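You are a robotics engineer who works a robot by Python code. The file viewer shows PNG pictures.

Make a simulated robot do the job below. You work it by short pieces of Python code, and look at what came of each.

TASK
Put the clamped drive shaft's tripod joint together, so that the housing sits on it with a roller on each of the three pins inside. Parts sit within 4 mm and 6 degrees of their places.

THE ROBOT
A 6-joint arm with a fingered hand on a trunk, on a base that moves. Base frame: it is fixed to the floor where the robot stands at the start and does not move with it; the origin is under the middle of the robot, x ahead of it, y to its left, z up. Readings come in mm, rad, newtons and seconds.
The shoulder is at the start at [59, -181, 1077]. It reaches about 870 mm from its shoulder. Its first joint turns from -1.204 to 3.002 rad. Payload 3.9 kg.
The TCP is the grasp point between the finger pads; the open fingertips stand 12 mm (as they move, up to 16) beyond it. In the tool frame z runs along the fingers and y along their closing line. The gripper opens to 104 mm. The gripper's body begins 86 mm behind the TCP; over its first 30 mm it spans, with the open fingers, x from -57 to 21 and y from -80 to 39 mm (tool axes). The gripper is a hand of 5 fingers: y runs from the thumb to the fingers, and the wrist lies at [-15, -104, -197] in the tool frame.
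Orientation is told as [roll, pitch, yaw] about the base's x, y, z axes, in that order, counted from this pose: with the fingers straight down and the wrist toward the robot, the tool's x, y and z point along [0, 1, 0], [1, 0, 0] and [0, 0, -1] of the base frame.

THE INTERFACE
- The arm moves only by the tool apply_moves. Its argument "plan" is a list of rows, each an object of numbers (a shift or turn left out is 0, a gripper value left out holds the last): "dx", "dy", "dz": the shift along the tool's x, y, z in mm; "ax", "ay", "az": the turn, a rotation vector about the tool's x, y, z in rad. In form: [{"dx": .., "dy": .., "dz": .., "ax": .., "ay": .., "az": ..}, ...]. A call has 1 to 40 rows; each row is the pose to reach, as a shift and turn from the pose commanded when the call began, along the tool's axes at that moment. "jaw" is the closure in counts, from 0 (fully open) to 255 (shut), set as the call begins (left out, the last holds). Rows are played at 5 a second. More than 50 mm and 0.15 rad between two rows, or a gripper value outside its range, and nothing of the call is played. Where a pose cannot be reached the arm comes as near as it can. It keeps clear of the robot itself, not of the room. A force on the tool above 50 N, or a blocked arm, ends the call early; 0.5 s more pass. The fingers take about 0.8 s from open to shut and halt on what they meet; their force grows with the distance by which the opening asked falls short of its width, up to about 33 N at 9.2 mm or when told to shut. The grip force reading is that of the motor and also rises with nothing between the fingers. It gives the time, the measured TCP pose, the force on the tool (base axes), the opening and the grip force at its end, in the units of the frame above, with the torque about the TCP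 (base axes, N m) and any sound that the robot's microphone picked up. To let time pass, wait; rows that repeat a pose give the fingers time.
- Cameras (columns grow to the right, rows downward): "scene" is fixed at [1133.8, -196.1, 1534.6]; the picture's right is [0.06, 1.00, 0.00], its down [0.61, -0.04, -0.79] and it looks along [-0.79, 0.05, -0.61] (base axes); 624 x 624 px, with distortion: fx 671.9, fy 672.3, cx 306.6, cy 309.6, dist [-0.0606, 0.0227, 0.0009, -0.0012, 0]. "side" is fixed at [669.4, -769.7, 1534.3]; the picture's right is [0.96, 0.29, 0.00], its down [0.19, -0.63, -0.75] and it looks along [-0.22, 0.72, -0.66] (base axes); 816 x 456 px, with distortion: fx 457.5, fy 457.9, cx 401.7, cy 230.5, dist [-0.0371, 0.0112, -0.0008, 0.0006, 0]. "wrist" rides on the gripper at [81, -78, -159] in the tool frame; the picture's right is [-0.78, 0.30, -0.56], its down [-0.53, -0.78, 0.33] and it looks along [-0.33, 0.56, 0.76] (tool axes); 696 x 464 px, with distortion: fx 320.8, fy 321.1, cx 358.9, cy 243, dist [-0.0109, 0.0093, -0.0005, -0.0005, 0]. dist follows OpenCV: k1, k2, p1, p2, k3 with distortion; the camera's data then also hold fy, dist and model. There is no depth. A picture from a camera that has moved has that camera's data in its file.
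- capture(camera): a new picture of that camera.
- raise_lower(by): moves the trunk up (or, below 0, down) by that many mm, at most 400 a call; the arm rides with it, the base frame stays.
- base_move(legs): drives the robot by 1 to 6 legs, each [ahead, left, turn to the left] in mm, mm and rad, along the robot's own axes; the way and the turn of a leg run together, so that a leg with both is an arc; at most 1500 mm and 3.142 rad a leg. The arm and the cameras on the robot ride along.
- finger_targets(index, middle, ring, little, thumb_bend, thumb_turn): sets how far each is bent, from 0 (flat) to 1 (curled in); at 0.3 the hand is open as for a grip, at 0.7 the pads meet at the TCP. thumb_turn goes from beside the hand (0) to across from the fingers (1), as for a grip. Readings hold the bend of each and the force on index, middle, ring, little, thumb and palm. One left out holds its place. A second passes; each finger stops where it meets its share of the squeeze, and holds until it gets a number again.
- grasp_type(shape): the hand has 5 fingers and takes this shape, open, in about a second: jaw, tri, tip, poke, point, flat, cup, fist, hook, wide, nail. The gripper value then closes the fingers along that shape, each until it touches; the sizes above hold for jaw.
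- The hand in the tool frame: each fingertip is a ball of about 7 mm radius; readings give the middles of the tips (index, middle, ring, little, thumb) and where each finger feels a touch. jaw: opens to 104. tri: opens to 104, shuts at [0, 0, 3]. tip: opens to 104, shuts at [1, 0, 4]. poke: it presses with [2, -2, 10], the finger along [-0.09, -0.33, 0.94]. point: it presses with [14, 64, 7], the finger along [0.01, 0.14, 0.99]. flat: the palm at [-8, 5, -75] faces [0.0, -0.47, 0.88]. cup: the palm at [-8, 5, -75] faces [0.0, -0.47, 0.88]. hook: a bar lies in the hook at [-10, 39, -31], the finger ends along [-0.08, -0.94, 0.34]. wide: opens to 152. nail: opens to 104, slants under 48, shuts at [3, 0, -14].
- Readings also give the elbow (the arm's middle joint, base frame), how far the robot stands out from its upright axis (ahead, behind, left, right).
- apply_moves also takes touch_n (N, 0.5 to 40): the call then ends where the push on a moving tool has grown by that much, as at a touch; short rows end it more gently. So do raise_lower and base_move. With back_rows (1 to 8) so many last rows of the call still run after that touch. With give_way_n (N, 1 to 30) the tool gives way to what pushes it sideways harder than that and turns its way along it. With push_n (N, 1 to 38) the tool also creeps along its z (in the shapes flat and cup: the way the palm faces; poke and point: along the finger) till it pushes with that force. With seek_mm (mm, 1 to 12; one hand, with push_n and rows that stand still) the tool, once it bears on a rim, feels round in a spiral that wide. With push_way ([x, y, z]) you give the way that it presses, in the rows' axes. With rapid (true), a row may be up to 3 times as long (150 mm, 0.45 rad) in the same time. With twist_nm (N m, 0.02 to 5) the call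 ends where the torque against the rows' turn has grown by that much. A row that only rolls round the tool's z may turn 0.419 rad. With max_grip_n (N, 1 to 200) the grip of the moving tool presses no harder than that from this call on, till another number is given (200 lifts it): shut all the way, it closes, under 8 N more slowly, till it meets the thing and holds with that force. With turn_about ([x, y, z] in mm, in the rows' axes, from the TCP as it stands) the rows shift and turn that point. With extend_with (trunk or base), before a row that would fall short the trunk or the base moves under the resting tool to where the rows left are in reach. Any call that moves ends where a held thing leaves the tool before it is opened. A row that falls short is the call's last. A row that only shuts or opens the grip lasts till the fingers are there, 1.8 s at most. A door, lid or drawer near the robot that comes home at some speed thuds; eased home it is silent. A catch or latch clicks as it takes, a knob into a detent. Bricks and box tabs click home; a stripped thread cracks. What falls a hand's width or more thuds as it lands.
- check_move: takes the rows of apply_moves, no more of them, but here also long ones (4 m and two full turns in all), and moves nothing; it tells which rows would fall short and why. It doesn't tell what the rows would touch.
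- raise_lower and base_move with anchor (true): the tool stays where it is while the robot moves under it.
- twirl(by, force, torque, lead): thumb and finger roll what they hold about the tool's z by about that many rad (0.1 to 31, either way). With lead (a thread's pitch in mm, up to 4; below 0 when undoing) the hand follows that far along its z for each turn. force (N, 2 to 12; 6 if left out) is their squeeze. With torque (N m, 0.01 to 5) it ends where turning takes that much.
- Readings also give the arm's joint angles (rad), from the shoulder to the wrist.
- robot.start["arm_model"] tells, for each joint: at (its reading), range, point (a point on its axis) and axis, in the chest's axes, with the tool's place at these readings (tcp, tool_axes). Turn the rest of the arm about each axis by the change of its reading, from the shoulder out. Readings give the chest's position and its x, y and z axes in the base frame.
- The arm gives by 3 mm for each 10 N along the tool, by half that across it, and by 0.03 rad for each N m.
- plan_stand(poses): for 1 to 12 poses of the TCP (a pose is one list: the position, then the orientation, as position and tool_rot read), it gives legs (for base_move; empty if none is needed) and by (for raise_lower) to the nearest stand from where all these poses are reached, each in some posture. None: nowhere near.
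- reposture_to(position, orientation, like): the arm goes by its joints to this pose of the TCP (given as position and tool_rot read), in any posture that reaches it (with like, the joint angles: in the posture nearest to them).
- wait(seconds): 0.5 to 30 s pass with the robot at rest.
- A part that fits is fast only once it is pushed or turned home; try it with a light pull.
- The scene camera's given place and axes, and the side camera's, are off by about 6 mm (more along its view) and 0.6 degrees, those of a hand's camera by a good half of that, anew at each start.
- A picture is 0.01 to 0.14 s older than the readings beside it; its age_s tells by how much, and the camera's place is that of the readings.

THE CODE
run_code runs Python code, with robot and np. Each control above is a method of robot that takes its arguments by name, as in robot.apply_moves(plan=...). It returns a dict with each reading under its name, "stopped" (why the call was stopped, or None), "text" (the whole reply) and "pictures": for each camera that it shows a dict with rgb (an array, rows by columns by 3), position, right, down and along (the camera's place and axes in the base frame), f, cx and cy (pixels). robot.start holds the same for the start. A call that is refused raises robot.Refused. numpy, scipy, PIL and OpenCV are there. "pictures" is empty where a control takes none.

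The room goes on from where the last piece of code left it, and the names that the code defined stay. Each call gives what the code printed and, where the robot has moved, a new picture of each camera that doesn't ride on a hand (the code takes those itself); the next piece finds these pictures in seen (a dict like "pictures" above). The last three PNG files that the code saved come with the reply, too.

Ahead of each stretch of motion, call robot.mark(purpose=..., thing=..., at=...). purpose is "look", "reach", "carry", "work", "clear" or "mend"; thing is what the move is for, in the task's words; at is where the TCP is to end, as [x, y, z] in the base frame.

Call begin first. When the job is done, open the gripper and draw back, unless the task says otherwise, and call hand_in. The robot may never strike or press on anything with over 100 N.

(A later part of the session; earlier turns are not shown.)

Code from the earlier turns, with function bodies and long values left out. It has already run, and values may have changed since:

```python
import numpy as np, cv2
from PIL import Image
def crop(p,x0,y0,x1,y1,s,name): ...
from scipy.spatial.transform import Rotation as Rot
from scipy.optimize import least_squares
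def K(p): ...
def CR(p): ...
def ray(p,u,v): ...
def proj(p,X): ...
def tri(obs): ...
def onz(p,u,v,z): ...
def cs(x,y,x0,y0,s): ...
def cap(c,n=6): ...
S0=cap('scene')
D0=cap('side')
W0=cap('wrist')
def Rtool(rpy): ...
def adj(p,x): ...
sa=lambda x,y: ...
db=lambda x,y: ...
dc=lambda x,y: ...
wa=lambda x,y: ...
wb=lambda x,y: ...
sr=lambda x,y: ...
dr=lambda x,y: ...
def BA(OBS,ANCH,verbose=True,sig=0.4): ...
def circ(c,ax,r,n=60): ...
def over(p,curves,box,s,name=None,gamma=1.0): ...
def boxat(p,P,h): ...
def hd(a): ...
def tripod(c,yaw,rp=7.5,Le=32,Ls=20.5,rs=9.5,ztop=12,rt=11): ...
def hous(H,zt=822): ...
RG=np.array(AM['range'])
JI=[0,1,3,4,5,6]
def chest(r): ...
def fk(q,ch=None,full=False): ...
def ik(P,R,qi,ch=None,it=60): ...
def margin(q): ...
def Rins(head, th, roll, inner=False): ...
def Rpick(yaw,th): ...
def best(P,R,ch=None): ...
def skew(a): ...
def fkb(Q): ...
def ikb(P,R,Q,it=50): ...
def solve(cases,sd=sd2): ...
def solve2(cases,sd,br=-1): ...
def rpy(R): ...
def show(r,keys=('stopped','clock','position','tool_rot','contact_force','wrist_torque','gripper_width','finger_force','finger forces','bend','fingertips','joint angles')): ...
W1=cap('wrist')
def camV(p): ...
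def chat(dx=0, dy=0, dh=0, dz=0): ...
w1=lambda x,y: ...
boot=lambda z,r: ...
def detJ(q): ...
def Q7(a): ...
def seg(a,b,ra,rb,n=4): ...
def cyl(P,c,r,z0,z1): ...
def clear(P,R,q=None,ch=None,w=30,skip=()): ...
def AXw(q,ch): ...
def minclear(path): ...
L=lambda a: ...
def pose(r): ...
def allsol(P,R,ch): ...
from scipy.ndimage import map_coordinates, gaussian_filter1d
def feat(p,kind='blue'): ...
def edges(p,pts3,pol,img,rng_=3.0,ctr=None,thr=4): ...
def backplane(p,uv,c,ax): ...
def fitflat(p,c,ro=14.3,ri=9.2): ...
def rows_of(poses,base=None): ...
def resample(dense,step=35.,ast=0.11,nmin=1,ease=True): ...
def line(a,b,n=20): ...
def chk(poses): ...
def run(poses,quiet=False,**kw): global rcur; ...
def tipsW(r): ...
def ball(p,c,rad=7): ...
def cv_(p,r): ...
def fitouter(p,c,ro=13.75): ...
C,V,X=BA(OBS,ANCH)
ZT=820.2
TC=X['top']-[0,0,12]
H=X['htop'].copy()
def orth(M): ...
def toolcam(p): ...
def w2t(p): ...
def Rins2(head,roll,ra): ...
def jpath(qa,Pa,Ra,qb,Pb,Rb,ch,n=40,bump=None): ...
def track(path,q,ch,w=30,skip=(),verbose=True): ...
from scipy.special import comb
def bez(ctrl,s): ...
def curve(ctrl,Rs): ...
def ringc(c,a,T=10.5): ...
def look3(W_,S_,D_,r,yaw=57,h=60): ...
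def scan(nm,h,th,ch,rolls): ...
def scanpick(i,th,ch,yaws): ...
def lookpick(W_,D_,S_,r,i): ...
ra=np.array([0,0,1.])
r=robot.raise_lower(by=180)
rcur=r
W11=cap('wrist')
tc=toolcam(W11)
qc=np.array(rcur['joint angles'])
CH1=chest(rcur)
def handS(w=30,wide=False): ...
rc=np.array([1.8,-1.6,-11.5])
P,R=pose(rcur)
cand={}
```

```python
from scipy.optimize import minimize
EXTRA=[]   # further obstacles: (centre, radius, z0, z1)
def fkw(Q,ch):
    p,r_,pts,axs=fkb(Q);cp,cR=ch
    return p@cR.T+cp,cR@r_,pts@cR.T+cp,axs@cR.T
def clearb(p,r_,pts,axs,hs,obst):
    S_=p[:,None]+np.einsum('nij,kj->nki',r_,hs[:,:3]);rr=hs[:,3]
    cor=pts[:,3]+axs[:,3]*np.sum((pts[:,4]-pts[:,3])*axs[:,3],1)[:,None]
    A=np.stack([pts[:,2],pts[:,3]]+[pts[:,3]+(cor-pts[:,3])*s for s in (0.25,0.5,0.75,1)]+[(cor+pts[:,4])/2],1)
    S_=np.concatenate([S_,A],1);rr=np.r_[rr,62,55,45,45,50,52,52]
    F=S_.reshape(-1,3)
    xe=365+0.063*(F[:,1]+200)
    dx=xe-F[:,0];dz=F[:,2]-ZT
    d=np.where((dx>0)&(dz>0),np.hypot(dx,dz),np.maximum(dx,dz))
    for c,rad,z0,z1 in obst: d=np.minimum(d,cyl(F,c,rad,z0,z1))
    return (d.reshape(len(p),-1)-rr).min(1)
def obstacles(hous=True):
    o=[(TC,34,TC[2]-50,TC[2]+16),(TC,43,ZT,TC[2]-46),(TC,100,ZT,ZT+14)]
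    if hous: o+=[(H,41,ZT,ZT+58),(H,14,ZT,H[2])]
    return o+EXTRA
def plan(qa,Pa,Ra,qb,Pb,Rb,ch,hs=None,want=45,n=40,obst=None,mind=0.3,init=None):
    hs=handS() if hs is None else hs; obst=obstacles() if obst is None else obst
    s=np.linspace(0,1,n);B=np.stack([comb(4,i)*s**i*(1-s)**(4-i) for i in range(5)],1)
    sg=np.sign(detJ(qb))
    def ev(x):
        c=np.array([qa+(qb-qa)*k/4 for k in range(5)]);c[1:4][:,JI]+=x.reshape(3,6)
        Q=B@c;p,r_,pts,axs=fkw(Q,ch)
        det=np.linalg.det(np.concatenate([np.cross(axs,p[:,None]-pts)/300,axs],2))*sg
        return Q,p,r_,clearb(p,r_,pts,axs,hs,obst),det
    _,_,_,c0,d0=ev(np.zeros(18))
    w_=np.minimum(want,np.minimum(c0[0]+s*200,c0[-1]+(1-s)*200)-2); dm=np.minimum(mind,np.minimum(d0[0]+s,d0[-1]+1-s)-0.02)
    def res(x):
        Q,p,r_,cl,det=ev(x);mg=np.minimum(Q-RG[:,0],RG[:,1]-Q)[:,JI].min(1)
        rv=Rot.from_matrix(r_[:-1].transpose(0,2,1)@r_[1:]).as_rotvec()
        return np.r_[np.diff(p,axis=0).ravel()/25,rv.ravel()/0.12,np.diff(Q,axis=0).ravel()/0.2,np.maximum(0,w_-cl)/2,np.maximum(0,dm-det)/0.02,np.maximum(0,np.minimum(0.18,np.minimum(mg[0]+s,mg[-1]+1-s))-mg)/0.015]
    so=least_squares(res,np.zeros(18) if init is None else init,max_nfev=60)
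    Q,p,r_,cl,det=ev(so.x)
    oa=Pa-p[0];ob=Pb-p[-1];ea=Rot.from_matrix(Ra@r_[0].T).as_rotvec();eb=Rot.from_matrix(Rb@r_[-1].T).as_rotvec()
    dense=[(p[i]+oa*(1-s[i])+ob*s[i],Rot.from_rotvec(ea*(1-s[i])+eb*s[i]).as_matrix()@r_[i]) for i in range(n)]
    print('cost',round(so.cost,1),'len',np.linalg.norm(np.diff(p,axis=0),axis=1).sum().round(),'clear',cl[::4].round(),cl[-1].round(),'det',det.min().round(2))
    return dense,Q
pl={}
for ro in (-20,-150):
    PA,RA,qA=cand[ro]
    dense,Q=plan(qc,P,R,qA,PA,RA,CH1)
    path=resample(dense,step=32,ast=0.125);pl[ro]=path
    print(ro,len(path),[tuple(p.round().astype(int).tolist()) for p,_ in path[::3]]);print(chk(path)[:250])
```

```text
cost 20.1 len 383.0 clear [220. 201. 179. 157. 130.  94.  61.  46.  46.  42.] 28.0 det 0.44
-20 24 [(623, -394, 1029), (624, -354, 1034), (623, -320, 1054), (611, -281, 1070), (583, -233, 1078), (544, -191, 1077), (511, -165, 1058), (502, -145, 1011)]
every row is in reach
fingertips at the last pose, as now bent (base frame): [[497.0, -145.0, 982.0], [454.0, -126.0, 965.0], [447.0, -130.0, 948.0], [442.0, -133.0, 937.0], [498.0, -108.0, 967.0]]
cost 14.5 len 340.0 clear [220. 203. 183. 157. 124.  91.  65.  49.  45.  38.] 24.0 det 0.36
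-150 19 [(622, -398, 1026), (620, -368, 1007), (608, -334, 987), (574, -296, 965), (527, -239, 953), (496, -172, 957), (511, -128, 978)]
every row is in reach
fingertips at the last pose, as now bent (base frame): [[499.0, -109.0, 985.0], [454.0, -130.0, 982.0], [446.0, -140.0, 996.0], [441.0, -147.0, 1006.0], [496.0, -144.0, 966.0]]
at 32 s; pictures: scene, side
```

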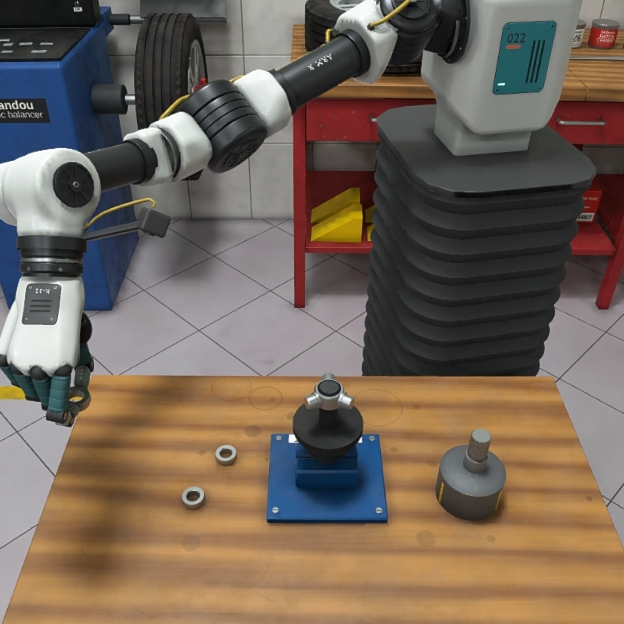

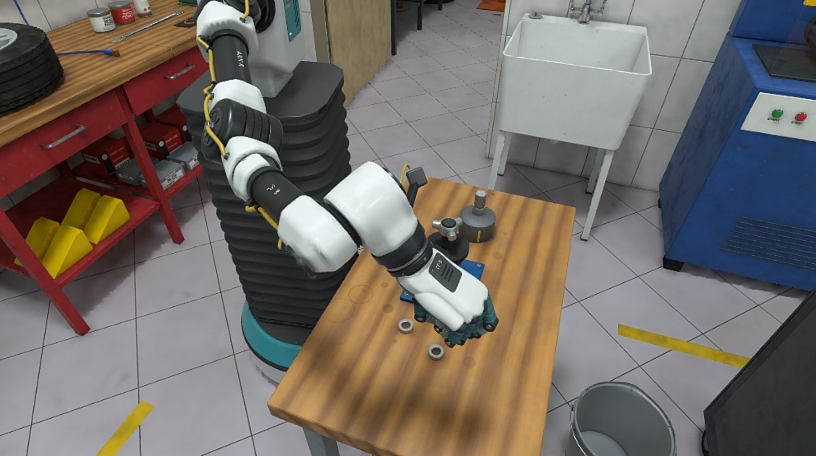

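```python
PA,RA,qA=cand[-20]
r=run(pl[-20]);
W12=cap('wrist');S12=cap('scene');D12=cap('side');r12=r
look3(W12,S12,D12,r,h=45)
print(w2t(W12)[0],pose(r)[0],PA)
```

```text
clock: 38.0
position: [510.8, -129.0, 974.9]
tool_rot: [1.577, -0.354, -1.62]
contact_force: [-0.2, 1.3, -0.9]
wrist_torque: [0.02, -0.02, -0.01]
gripper_width: 22.2
finger_force: 5.1
shape: nail
bend: [0.72, 0.99, 1.0, 1.0, 0.5, 1.0]
finger forces: [6.2, 0.0, 0.0, 0.0, 6.1, 0.1]
fingertips: [[1.8, 18.4, -12.7], [-7.7, -2.7, -56.6], [-25.3, -5.3, -63.5], [-36.8, -6.1, -68.3], [1.7, -21.3, -14.6]]
touch: [[0.2, 13.0, -10.4], -, -, -, [0.7, -14.3, -9.9]]
joint angles: [-0.34, 0.337, 0.0, 2.1, 1.724, 0.956, -0.309]
elbow: [13.6, -101.1, 970.3]
joints allow a turn about the tool's z of: [1.047, -2.618]
trunk travel left (down, up): [-378.0, 79.0]
robot x, y, heading: [42.3, 197.2, 0.137]
stands out: [420.0, 317.0, 284.0, 437.0]
chest position: [17.1, 190.3, 1273.7]
chest axes: [[0.9903, 0.1379, -0.0182], [-0.1379, 0.9904, 0.0028], [0.0184, -0.0002, 0.9998]]
[ 512.21 -128.96  973.8 ] [ 510.8 -129.   974.9] [ 511.12 -130.21  974.97]
at 38 s; pictures: scene, side, a.png, b.png
```

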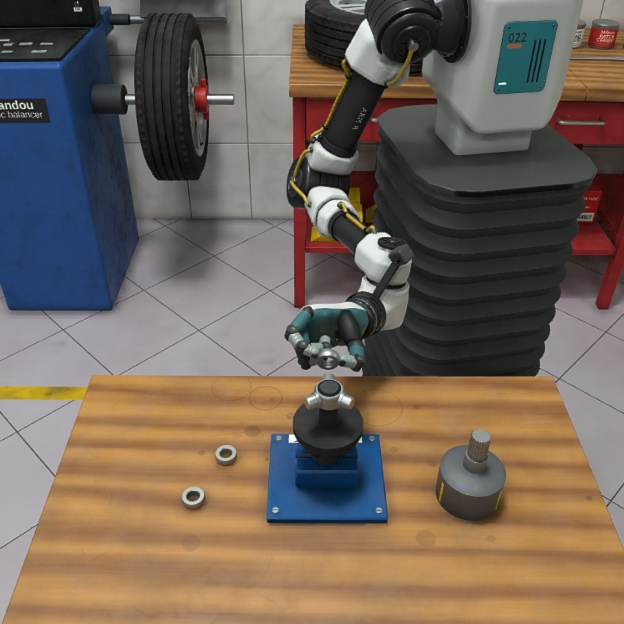

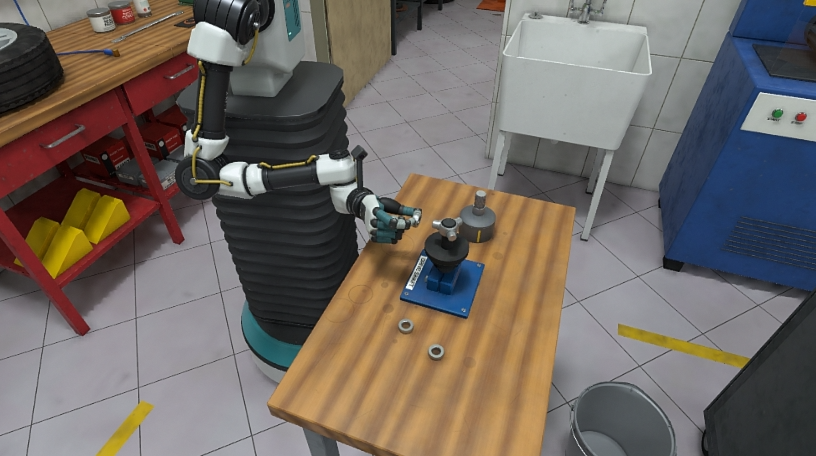

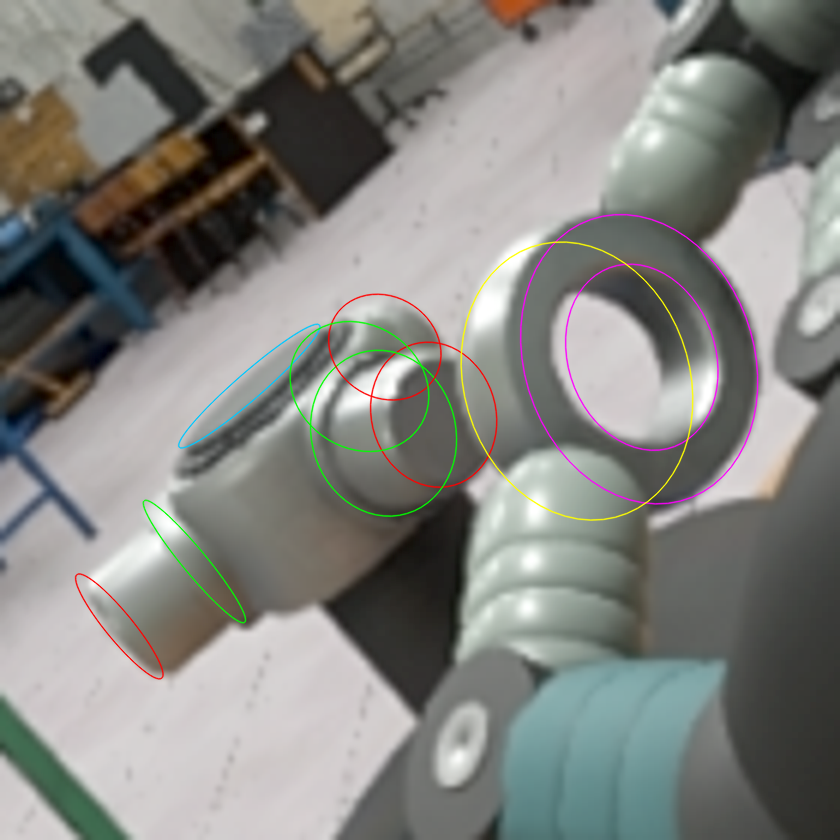

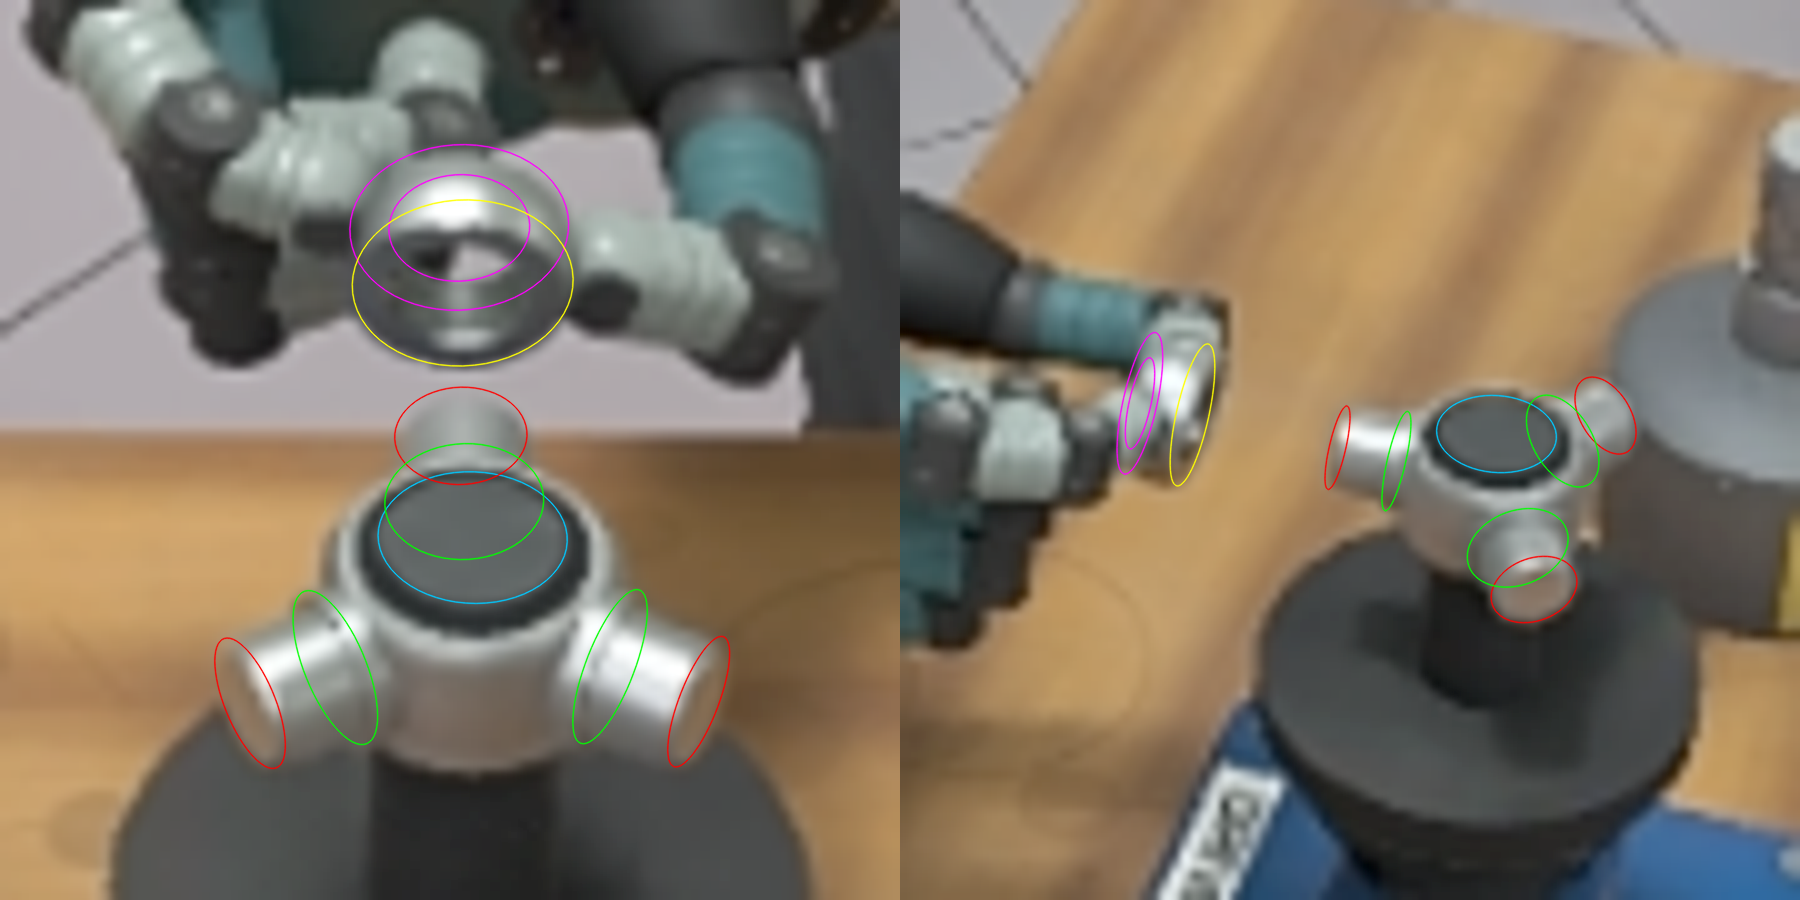

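```python
w=camV(W12);b=boxat(w,(TC+w2t(W12)[0])/2,70);print(b)
over(w,[],(b[0]+5,b[1]+40,b[0]+95,b[1]+120),13,'a.png',gamma=0.9)
over(w,[],(b[0]+65,b[1]+25,b[0]+135,b[1]+95),14,'b.png',gamma=0.8)
Image.fromarray(W12['rgb']).resize((1392,928),Image.LANCZOS).save('c.png')
```

```text
(265, 234, 405, 374)
at 38 s; pictures: a.png, b.png, c.png
```

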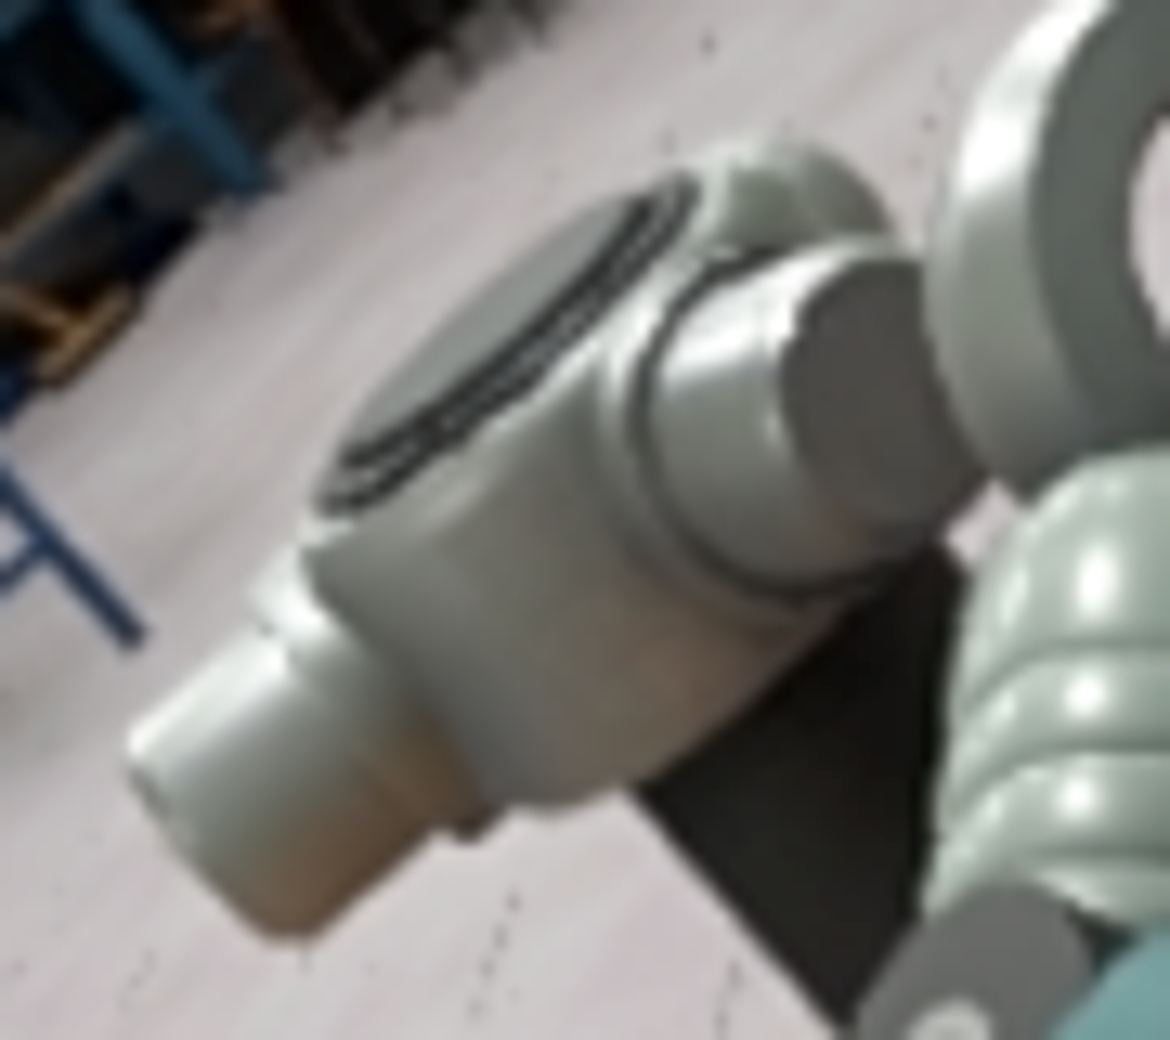

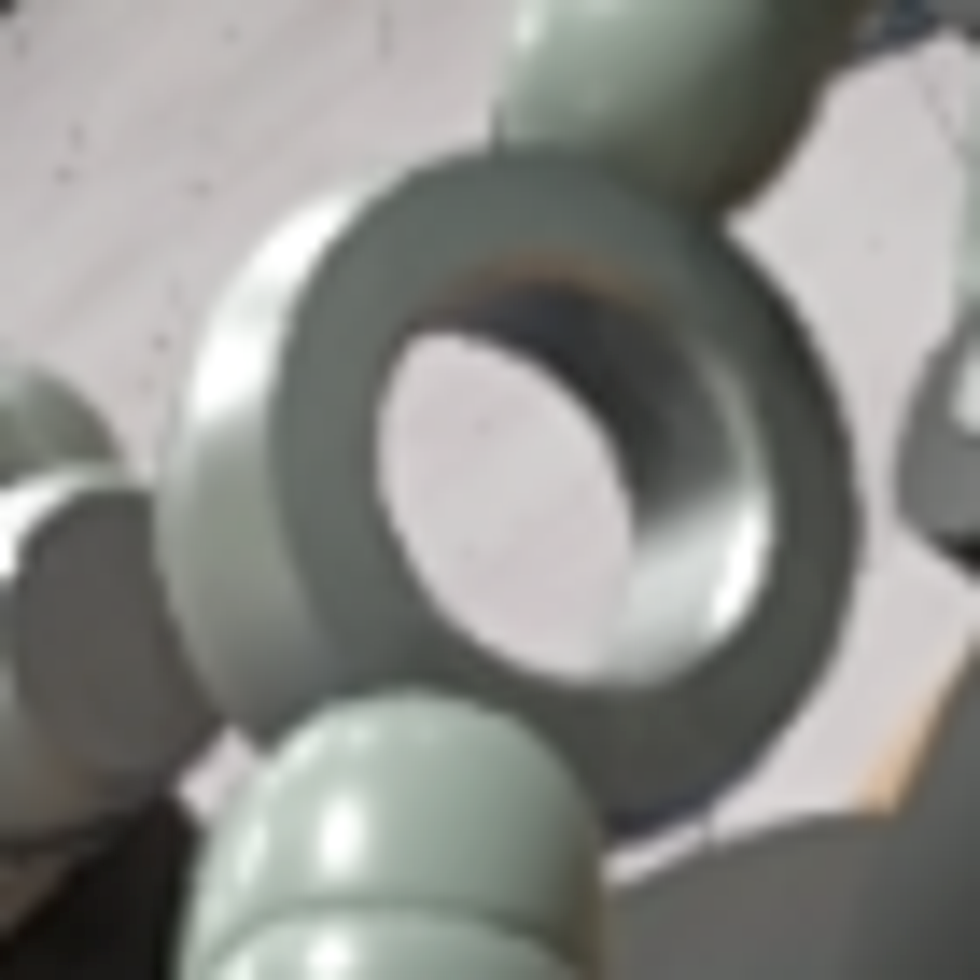

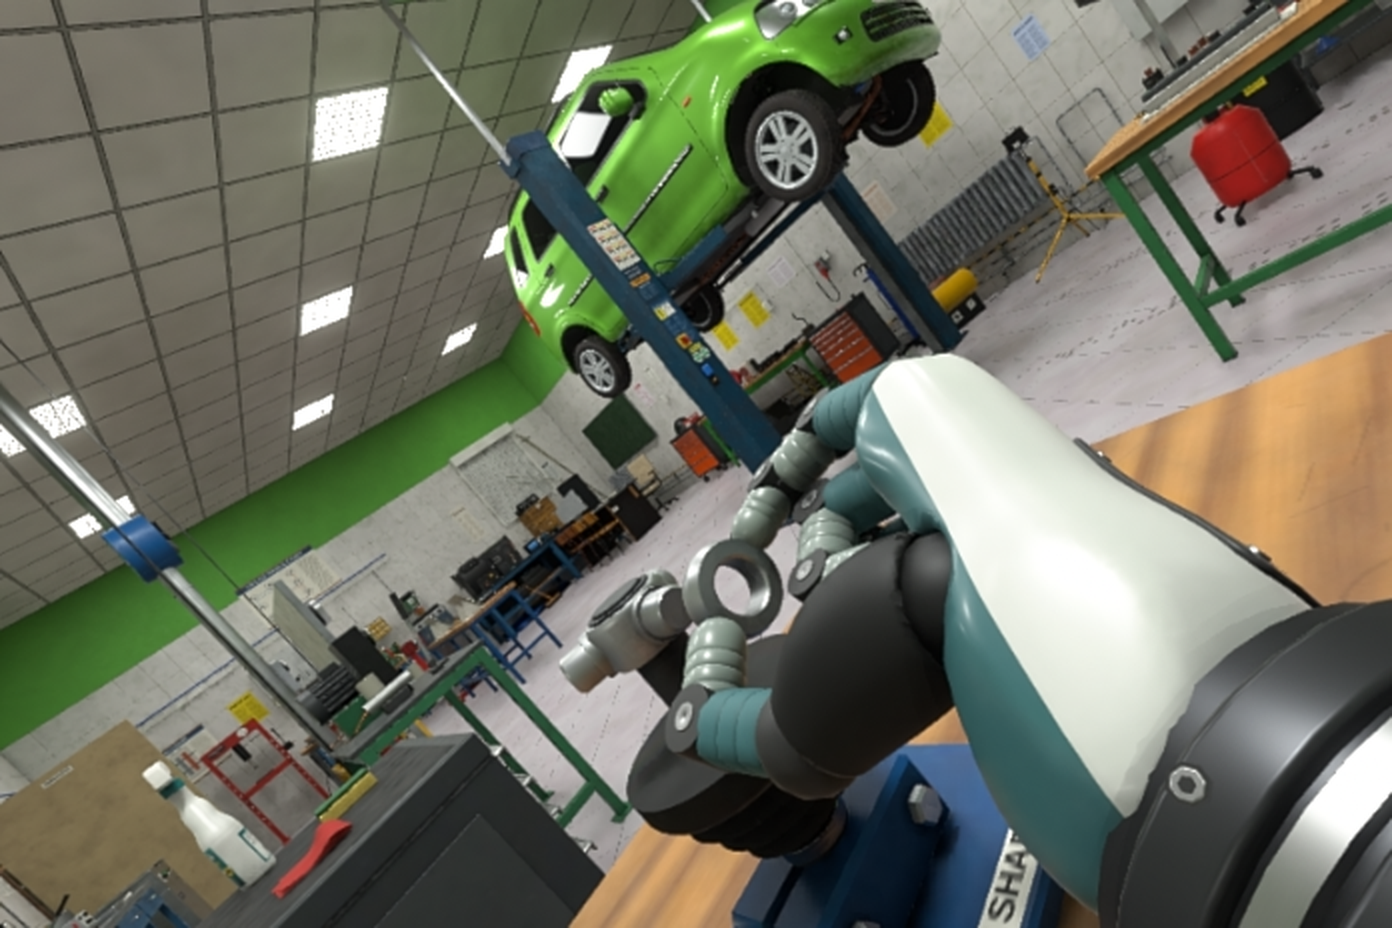

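```python
EZ=np.array([0,0,1.])
def basis(a):
    a=a/np.linalg.norm(a);u=np.cross(a,EZ) if abs(a[2])<0.9 else np.cross(a,[0,1.,0]);u/=np.linalg.norm(u);return a,u,np.cross(a,u)
def silh(c,a,r,l0,l1,o,n=8):
    a,u,v=basis(a);d=o-c;d=d-a*(d@a);Dn=np.linalg.norm(d);d/=Dn;e=np.cross(a,d);cs_=r/Dn;sn=np.sqrt(1-cs_**2)
    t=np.linspace(l0,l1,n)[:,None];return [c+a*t+r*(cs_*d+sg*sn*e) for sg in (1,-1)]
TD=dict(rp=7.9,re=6.8,Le=30.,ch=1.2,Ls=18.7,rs=9.4,zt=11.8,rt=11.,rh=16.3,hh=9.5,rsh=11.5)
RD=dict(T=10.6,ro=13.75,ri=8.85,rb=8.15,cb=0.7)
def tcurves(c,yaw,d,o):
    cv={'top':circ(c+EZ*d['zt'],EZ,d['rt'],48)}
    for k in range(3):
        a=hd(yaw+120*k)
        cv[f'end{k}']=circ(c+a*d['Le'],a,d['re'],36)
        cv[f'sh{k}']=circ(c+a*d['Ls'],a,d['rs'],36)
        cv[f'sa{k}'],cv[f'sb{k}']=silh(c,a,d['rp'],d['Ls']+2,d['Le']-2.5,o)
    cv['sha'],cv['shb']=silh(c,EZ,d['rsh'],-40,-13,o,10)
    return cv
def rcurves(c,a,d):
    h=d['T']/2;return {'o+':circ(c+a*h,a,d['ro'],60),'o-':circ(c-a*h,a,d['ro'],60),'i+':circ(c+a*h,a,d['ri'],44),'i-':circ(c-a*h,a,d['ri'],44),
      'b+':circ(c+a*(h-d['cb']),a,d['rb'],44),'b-':circ(c-a*(h-d['cb']),a,d['rb'],44)}
def sdcyl(F,c,a,r,l0,l1):
    t=(F-c)@a;rr=np.linalg.norm(F-c-t[:,None]*a,axis=1);return np.maximum(rr-r,np.maximum(l0-t,t-l1))
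def sdf_t(F,c,yaw,d):
    s=np.minimum(sdcyl(F,c,EZ,d['rh'],-d['hh'],d['hh']),sdcyl(F,c,EZ,d['rt'],-46,d['zt']))
    s=np.minimum(s,sdcyl(F,c,EZ,42.5,-52,-46))
    for k in range(3):
        a=hd(yaw+120*k);s=np.minimum(s,np.minimum(np.maximum(sdcyl(F,c,a,d['rp'],0,d['Le']),(np.linalg.norm(np.cross(F-c,a),axis=1)+(F-c)@a-d['Le']-d['re'])*0.7),sdcyl(F,c,a,d['rs'],0,d['Ls'])))
    return s
def sdf_r(F,c,a,d):
    t=np.abs((F-c)@a);rr=np.linalg.norm(np.cross(F-c,a),axis=1);h=d['T']/2
    return np.maximum.reduce([np.linalg.norm(F-c,axis=1)-np.hypot(h,d['ro']),t-h,d['rb']-rr,(d['ri']-rr-(h-t)*(d['ri']-d['rb'])/d['cb'])*0.7])
def sdf_h(F,Pt,Rt,w=30):
    hs=handS(w);A=[]
    hs=hs[:-2]
    hs=np.vstack([hs,(hs[:-1]+hs[1:])[np.linalg.norm(np.diff(hs[:,:3],axis=0),axis=1)<22]/2])
    Ft=(F-Pt)@Rt
    return (np.linalg.norm(Ft[:,None]-hs[None,:,:3],axis=2)-hs[:,3]-1.0).min(1)
def visible(Pn,o,sdf,tol=0.12):
    d=o-Pn;d/=np.linalg.norm(d,axis=1,keepdims=True);t=np.r_[np.arange(0.6,25,0.6),np.arange(25,130,3)]
    F=(Pn[:,None]+d[:,None]*t[None,:,None]).reshape(-1,3)
    return sdf(F).reshape(len(Pn),-1).min(1)>-tol
def cedges(p,pts,rg,thr=6):
    uv=proj(p,pts);tg=np.gradient(uv,axis=0);n=np.c_[tg[:,1],-tg[:,0]];n/=np.linalg.norm(n,axis=1,keepdims=True)+1e-9
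    s=np.arange(-rg-1,rg+1.01,0.1);xy=uv[:,None]+n[:,None]*s[None,:,None]
    if 'spl' not in p['cache']:
        from scipy.ndimage import spline_filter
        p['cache']['spl']=[spline_filter(p['rgb'][...,k].astype(float),3) for k in range(3)]
    g=0
    for k in range(3):
        pr=map_coordinates(p['cache']['spl'][k],[xy[...,1],xy[...,0]],order=3,mode='nearest',prefilter=False);g=g+(gaussian_filter1d(pr,3,axis=1,order=1,mode='nearest')*10)**2
    g=np.sqrt(g/3)[:,10:-10];xy=xy[:,10:-10];j=g.argmax(1);gm=g.max(1)
    return xy[np.arange(len(uv)),j],n,gm,(j>0)&(j<g.shape[1]-1)&(gm>thr)
def edgefit(x0,model,sdfs,prior,rgs=(2.5,1.5,1.0),sig=0.3):
    # model(x)-> list of (cam, {name:points}); sdfs(x)-> list of sdf
    x=np.array(x0,float)
    for rg in rgs:
        data=[]
        for (p,cv),sd in zip(model(x),sdfs(x)):
            names=list(cv);allp=np.vstack([cv[k] for k in names]);vis=visible(allp,p['position'],sd)
            E=[cedges(p,cv[k],rg) for k in names];e,n,gm,ok=[np.concatenate([a[i] for a in E]) for i in range(4)]
            m=vis&ok;data.append((m,e[m],n[m],np.clip(gm[m]/25,0.3,1)))
        def res(x):
            r=[np.sum((proj(p,np.vstack(list(cv.values()))[m])-e)*n,1)*wt/sig for (p,cv),(m,e,n,wt) in zip(model(x),data)]
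            r=np.concatenate(r);r=np.sign(r)*np.sqrt(np.log1p(r**2))*0.6
            return np.r_[r,prior(x)]
        so=least_squares(res,x,x_scale='jac',max_nfev=30);x=so.x
    sd=np.sqrt(np.diag(np.linalg.inv(so.jac.T@so.jac)))
    return x,sd,data
def drawfit(p,cv,dat,box,s,gamma=0.8):
    im=over(p,[(c,0) for c in cv.values()],box,s,gamma=gamma)
    for u in dat[1]: cv2.circle(im,tuple(int(round(a)) for a in (u-np.array(box[:2])+0.5)*s-0.5),2,(0,255,0),-1)
    return im
for p in (S0,D0,W0,W1,W12,S12,D12): p['cache']={}
tk=['rp','re','Le','Ls','rs','zt','rt','rsh']
fixed=[adj(S0,C['scene']),adj(D0,C['side'])];wr=[camV(W0),camV(W1),camV(W12)]
P12,R12=pose(r12)
def m1(x):
    d=dict(TD,**dict(zip(tk,x[4:12])));cams=fixed+[adj(p,x[12+6*i:18+6*i]) for i,p in enumerate(wr)]
    return [(p,tcurves(x[:3],x[3],d,p['position'])) for p in cams]
def s1(x):
    d=dict(TD,**dict(zip(tk,x[4:12])));f=lambda F:sdf_t(F,x[:3],x[3],d)
    Pt,Rt=w2t(W12)
    return [f]*4+[lambda F:np.minimum.reduce([f(F),sdf_r(F,Pt+Rt@rc,Rt@ra,RD)-1.5,sdf_h(F,Pt,Rt)])]
xi=np.r_[TC,57,[TD[k] for k in tk],np.zeros(18)]
# start the close view from the seen end of the near pin
uv=np.array(cs(892,395,270,274,13));du=uv-proj(wr[2],TC+hd(177)*30)[0];print(du)
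xi[24:26]=-du*205/321
pr=lambda x:np.r_[(x[:3]-TC)/1.0,(x[3]-57)/2,(x[4:12]-xi[4:12])/0.7,x[12:]/np.tile([1.2]*3+[0.003]*3,3)]
x,sd,data=edgefit(xi,m1,s1,pr,(2,1.5,1.0))
print(x[:4],sd[:4],dict(zip(tk,x[4:12].round(2))),sd[4:12],x[12:].reshape(3,6)*[1,1,1,57,57,57])
ims=[]
for (p,cv),dt,h in zip(m1(x),data,(30,25,30,30,50)):
    im=drawfit(p,cv,dt,boxat(p,TC-[0,0,5],h),600//(2*h));ims.append(im)
Image.fromarray(np.vstack([np.hstack(ims[:3]),np.hstack(ims[3:]+[np.zeros_like(ims[0])])])).save('a.png')
xt=x
```

```text
[1.17 1.45]
[ 565.39 -130.97  975.7    56.5 ] [0.13 0.1  0.16 0.16] {'rp': np.float64(7.95), 're': np.float64(6.76), 'Le': np.float64(30.15), 'Ls': np.float64(19.01), 'rs': np.float64(9.57), 'zt': np.float64(12.68), 'rt': np.float64(12.37), 'rsh': np.float64(11.5)} [0.06 0.07 0.07 0.09 0.08 0.1  0.13 0.7 ] [[-0.23  0.12  0.1   0.02  0.03 -0.01]
 [ 0.39  0.18 -0.17 -0.01 -0.06 -0.01]
 [-0.83  0.15  0.69 -0.04  0.04  0.02]]
at 38 s; pictures: a.png
```

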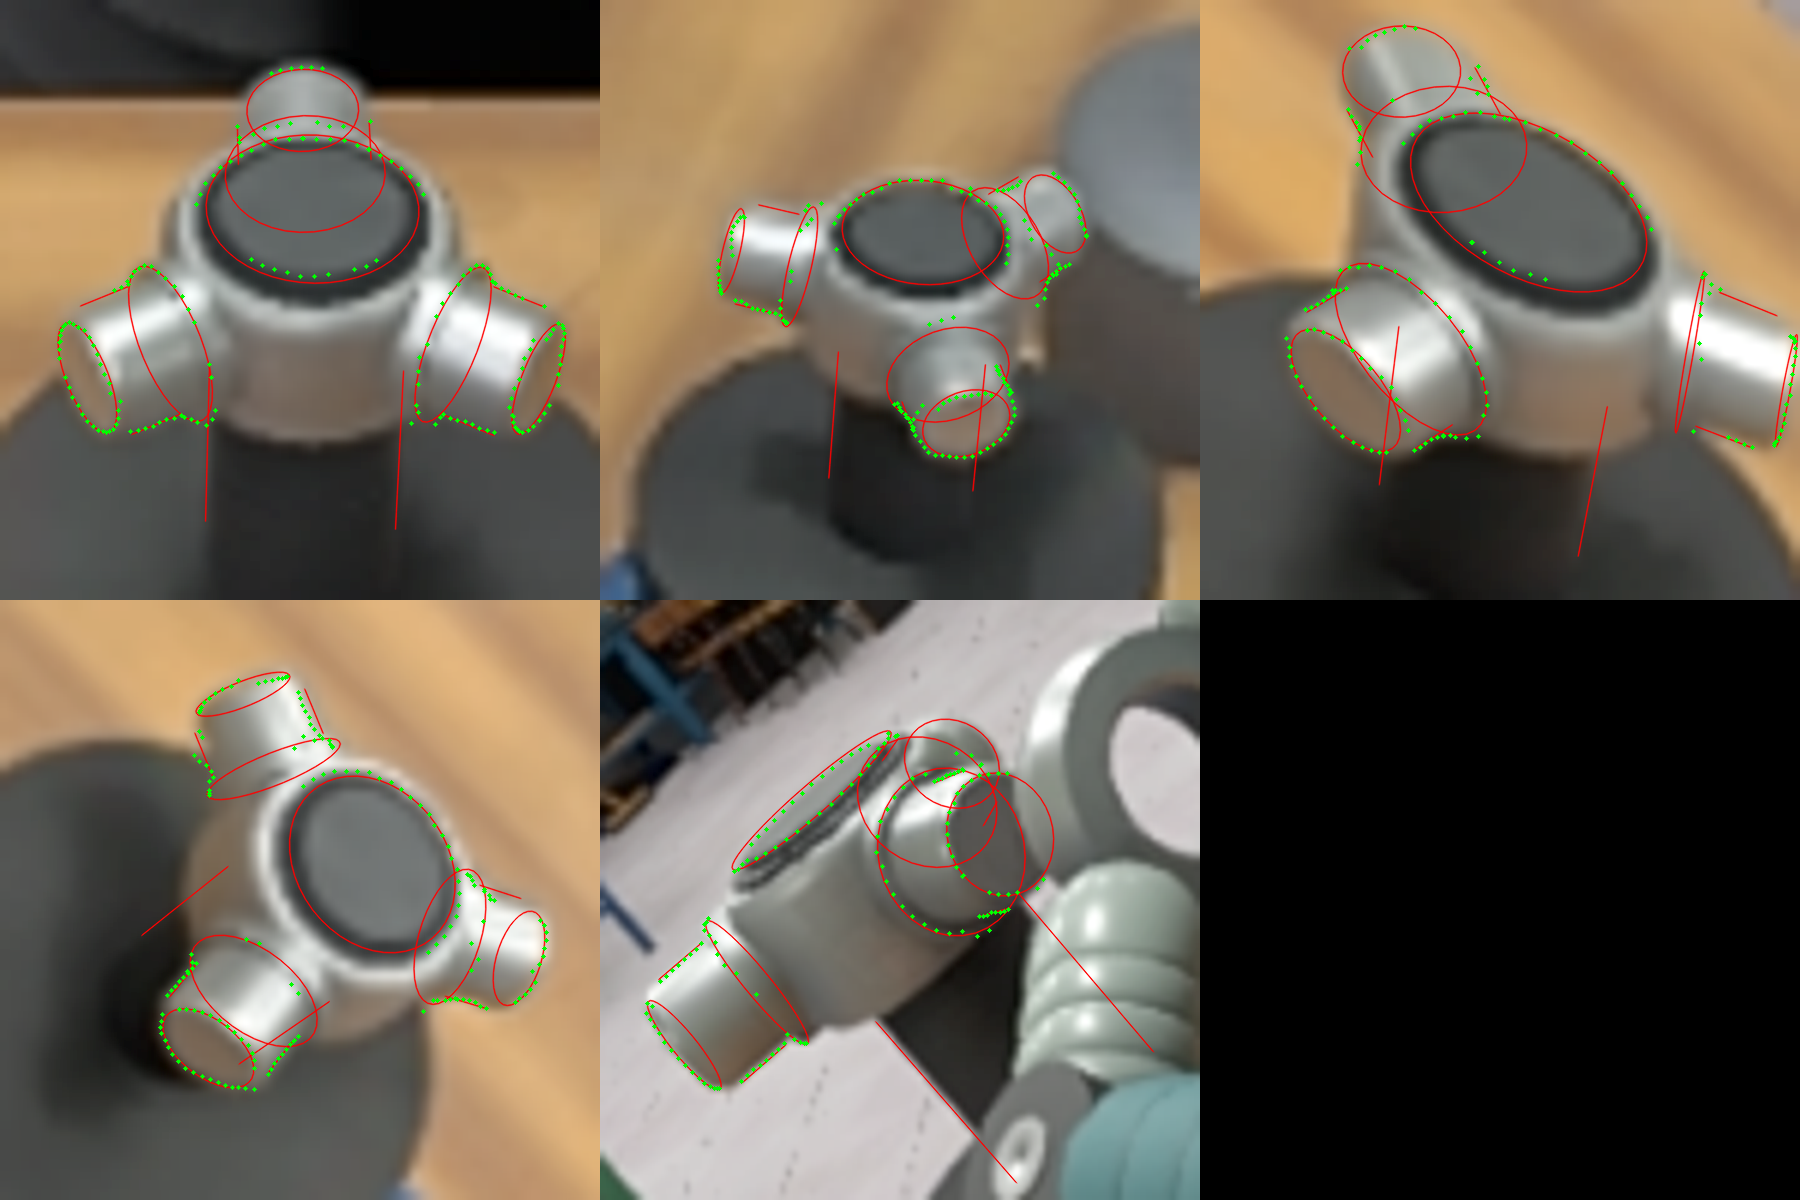

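```python
def tcurves(c,yaw,d,o):
    cv={}
    for k in range(3):
        a=hd(yaw+120*k)
        cv[f'end{k}']=circ(c+a*d['Le'],a,d['re'],36)
        cv[f'sh{k}']=circ(c+a*d['Ls'],a,d['rs'],36)
        cv[f'sa{k}'],cv[f'sb{k}']=silh(c,a,d['rp'],d['Ls']+2,d['Le']-2.5,o)
    cv['sha'],cv['shb']=silh(c,EZ,d['rsh'],-40,-13,o,10)
    return cv
xi=xt.copy();xi[9]=12;xi[10]=11;xi[11]=12
pr=lambda x:np.r_[(x[:3]-TC)/1.0,(x[3]-57)/2,(x[4:12]-xi[4:12])/np.array([.7,.7,.7,.7,.7,.01,.01,1]),x[12:]/np.tile([1.2]*3+[0.003]*3,3)]
x,sd,data=edgefit(xi,m1,s1,pr,(1.5,1.0,1.0));xt=x
print(x[:4],sd[:4],dict(zip(tk,x[4:12].round(2).tolist())),x[12:].reshape(3,6)*[1,1,1,57,57,57])
TC=x[:3].copy();YAW=x[3];TD.update(zip(tk,x[4:12]))
rk=['T','ro','ri','rb']
def tiltv(a,t): 
    a,u,v=basis(a);b=a+t[0]*u+t[1]*v;return b/np.linalg.norm(b)
def fit_rel(W_,S_,D_,rc0,ra0,free_dims=False,rgs=(2.5,1.5,1.0),others=(),wcorr=np.zeros(6)):
    for p in (W_,S_,D_): p.setdefault('cache',{})
    w0=camV(W_);Sx=adj(S_,C['scene']);Dx=adj(D_,C['side']);tc=toolcam(W_)
    def parts(x):
        w=adj(w0,x[:6]);Rt=CR(w).T@CR(tc);Pt=w['position']-Rt@tc['position']
        return w,Pt,Rt,Pt+Rt@x[6:9],Rt@tiltv(ra0,x[9:11]),dict(RD,**dict(zip(rk,x[11:15])))
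    def model(x):
        w,Pt,Rt,c,a,d=parts(x);cv=rcurves(c,a,d)
        return [(w,dict(tcurves(TC,YAW,TD,w['position']),**cv)),(Sx,cv),(Dx,cv)]
    def sdfs(x):
        w,Pt,Rt,c,a,d=parts(x)
        f=lambda F:np.minimum.reduce([sdf_t(F,TC,YAW,TD),sdf_r(F,c,a,d),sdf_h(F,Pt,Rt)]+[sdf_r(F,TC+hd(h)*24.5,hd(h),RD)-0.7 for h in others]);return [f]*3
    x0=np.r_[wcorr,rc0,0,0,[RD[k] for k in rk]]
    pr=lambda x:np.r_[x[:3]/1.2,x[3:6]/0.003,(x[6:9]-rc0)/1.5,x[9:11]/0.1,(x[11:]-x0[11:])/(0.3 if free_dims else 0.01)]
    x,sd,data=edgefit(x0,model,sdfs,pr,rgs)
    w,Pt,Rt,c,a,d=parts(x)
    ims=[drawfit(p,cv,dt,boxat(p,c*0.65+TC*0.35 if i==0 else c,h),s) for i,((p,cv),dt,h,s) in enumerate(zip(model(x),data,(65,20,20),(8,13,13)))]
    Image.fromarray(np.hstack([ims[0],np.vstack(ims[1:])])).save('a.png')
    print('cam',x[:3],np.degrees(x[3:6]),'ring in tool',x[6:9],sd[6:9],Rt.T@a,np.degrees(sd[9:11]),'dims',x[11:],'n',[int(dt[0].sum()) for dt in data])
    return dict(x=x,Pt=Pt,Rt=Rt,c=c,a=a,rc=x[6:9],ra=Rt.T@a,d=d)
def relpin(F,h):
    a=hd(h);l=np.cross(EZ,a);e=F['c']-TC
    print('radial %.2f  side %.2f  up %.2f | tilt side %.1f up %.1f deg'%(e@a,e@l,e[2],np.degrees(-F['a']@l),np.degrees(-F['a'][2])))
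F=fit_rel(W12,S12,D12,rc,ra,True,wcorr=xt[24:30]);relpin(F,YAW+120);print(F['Pt'],pose(r12)[0],np.degrees(Rot.from_matrix(F['Rt']@pose(r12)[1].T).as_rotvec()))
```

```text
[ 565.35 -130.95  975.68   56.48] [0.14 0.1  0.16 0.16] {'rp': 7.96, 're': 6.76, 'Le': 30.15, 'Ls': 18.99, 'rs': 9.58, 'zt': 12.0, 'rt': 11.0, 'rsh': 11.25} [[-0.16  0.18 -0.12  0.01  0.02  0.01]
 [ 0.41  0.2  -0.54 -0.02 -0.06 -0.03]
 [-1.04  0.05  0.95  0.   -0.    0.05]]
cam [-1.12  0.31  1.18] [-0.04 -0.01  0.04] ring in tool [  1.88  -1.38 -11.15] [0.24 0.24 0.44] [-0.13  0.02  0.99] [0.36 0.47] dims [10.85 13.65  8.94  8.38] n [265, 155, 104]
radial 62.78  side -0.46  up -0.24 | tilt side -2.6 up 6.2 deg
[ 513.77 -129.11  974.19] [ 510.8 -129.   974.9] [ 0.    0.15 -0.04]
at 38 s; pictures: a.png
```

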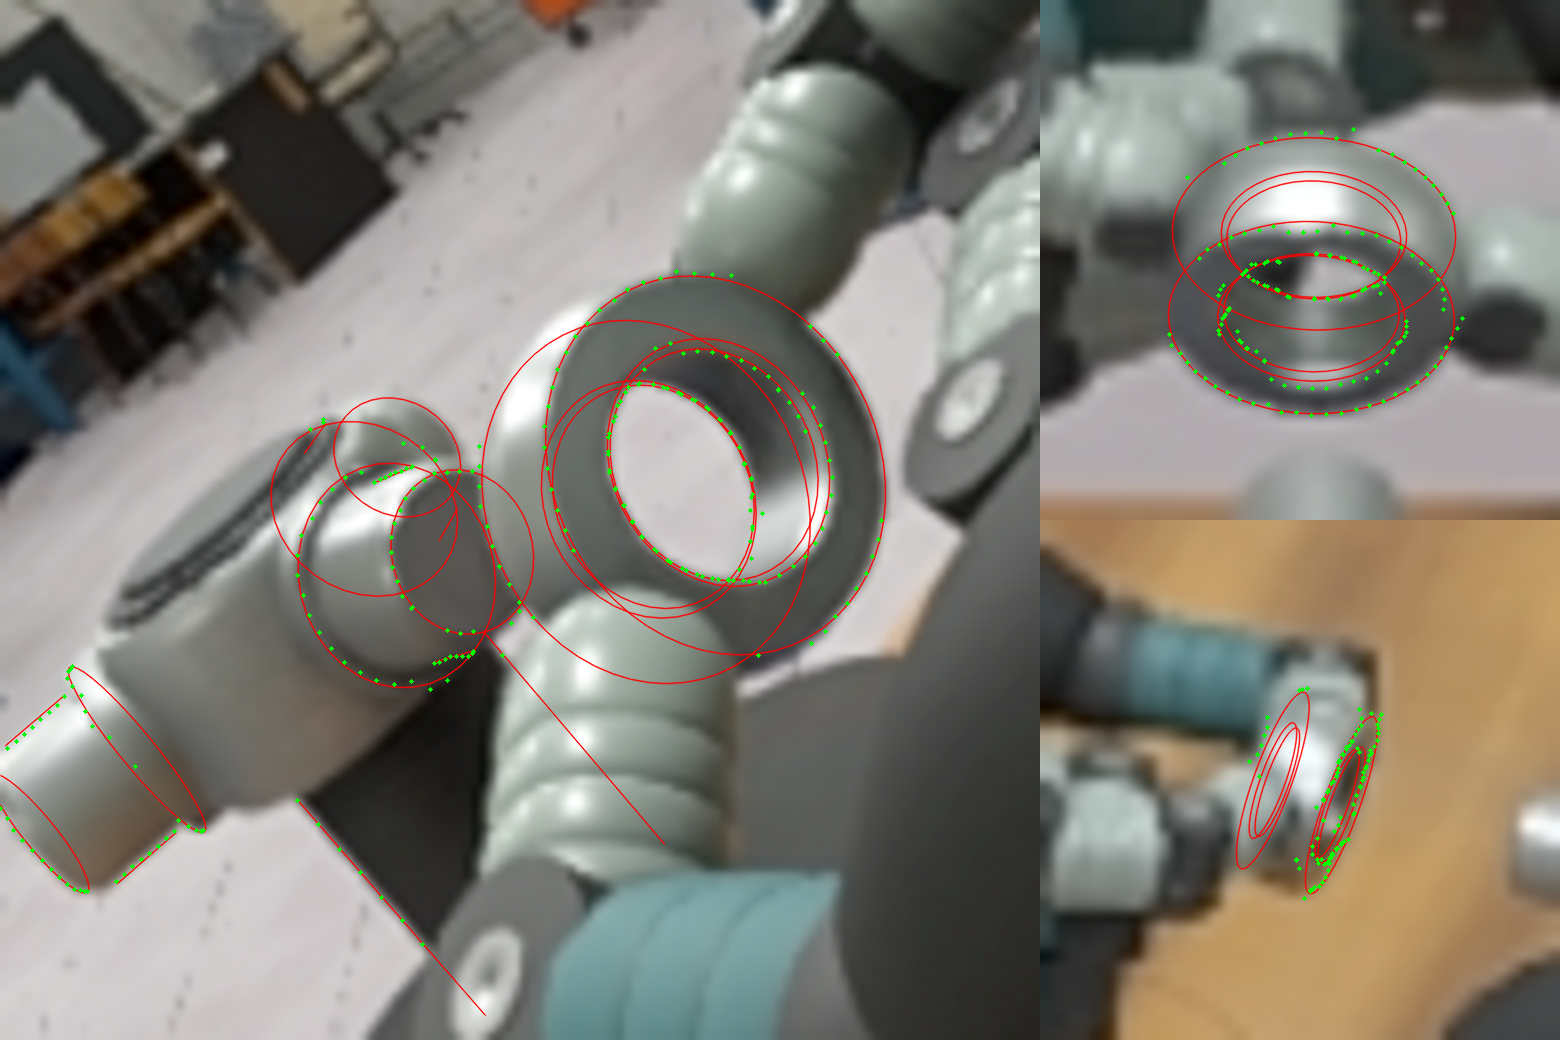

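```python
RD.update(T=10.9,ro=13.68,ri=8.95,rb=8.38,cb=0.6)
def align(a,b):
    v=np.cross(a,b);n=np.linalg.norm(v);return Rot.from_rotvec(v/(n+1e-12)*np.arctan2(n,a@b)).as_matrix()
def topin(F,h,radial,gain=1.0):
    Rn=align(F['a'],F['a']+gain*(-hd(h)-F['a']))@F['Rt'];return TC+hd(h)*radial-Rn@F['rc'],Rn
def runrel(poses,base,**kw):
    global rcur
    rows=rows_of(poses,base);t=robot.check_move(plan=rows)['text'];assert t.startswith('every'),t
    r=robot.apply_moves(plan=rows,**kw);rcur=r
    print('|'.join(l for l in r['text'].split('\n') if not l.startswith(('trunk','robot x','stands','chest','elbow','shape','bend','joints allow'))));return r
hA=YAW+120
base=(F['Pt'],F['Rt']);tgt=topin(F,hA,38.8)
path=resample(line(base,tgt),step=8,ast=0.05)
r=runrel(path,base)
W13=cap('wrist');S13=cap('scene');D13=cap('side')
F=fit_rel(W13,S13,D13,F['rc'],F['ra'],wcorr=F['x'][:6]);relpin(F,hA);print(F['Pt'],pose(r)[0])
```

```text
clock: 39.3|position: [535.5, -129.5, 975.3]|tool_rot: [1.691, -0.35, -1.619]|contact_force: [0.1, 0.6, -0.5]|wrist_torque: [0.03, 0.01, -0.01]|gripper_width: 22.2|finger_force: 5.6|finger forces: [6.0, 0.0, 0.0, 0.0, 6.1, 0.0]|fingertips: [[1.8, 18.4, -12.7], [-7.7, -2.7, -56.6], [-25.3, -5.3, -63.5], [-36.8, -6.1, -68.3], [1.7, -21.3, -14.6]]|touch: [[-0.2, 13.1, -9.9], -, -, -, [1.7, -15.0, -10.1]]|joint angles: [-0.257, 0.298, 0.0, 1.969, 1.555, 0.892, -0.108]
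cam [-0.4  -0.18  1.04] [-0.02 -0.09  0.16] ring in tool [  1.52  -0.95 -10.47] [0.19 0.19 0.35] [-0.13  0.02  0.99] [0.37 0.37] dims [10.9  13.68  8.95  8.38] n [219, 109, 97]
radial 38.90  side -0.04  up -0.12 | tilt side -0.6 up 0.5 deg
[ 537.04 -130.02  975.64] [ 535.5 -129.5  975.3]
at 39 s; pictures: scene, side, a.png
```

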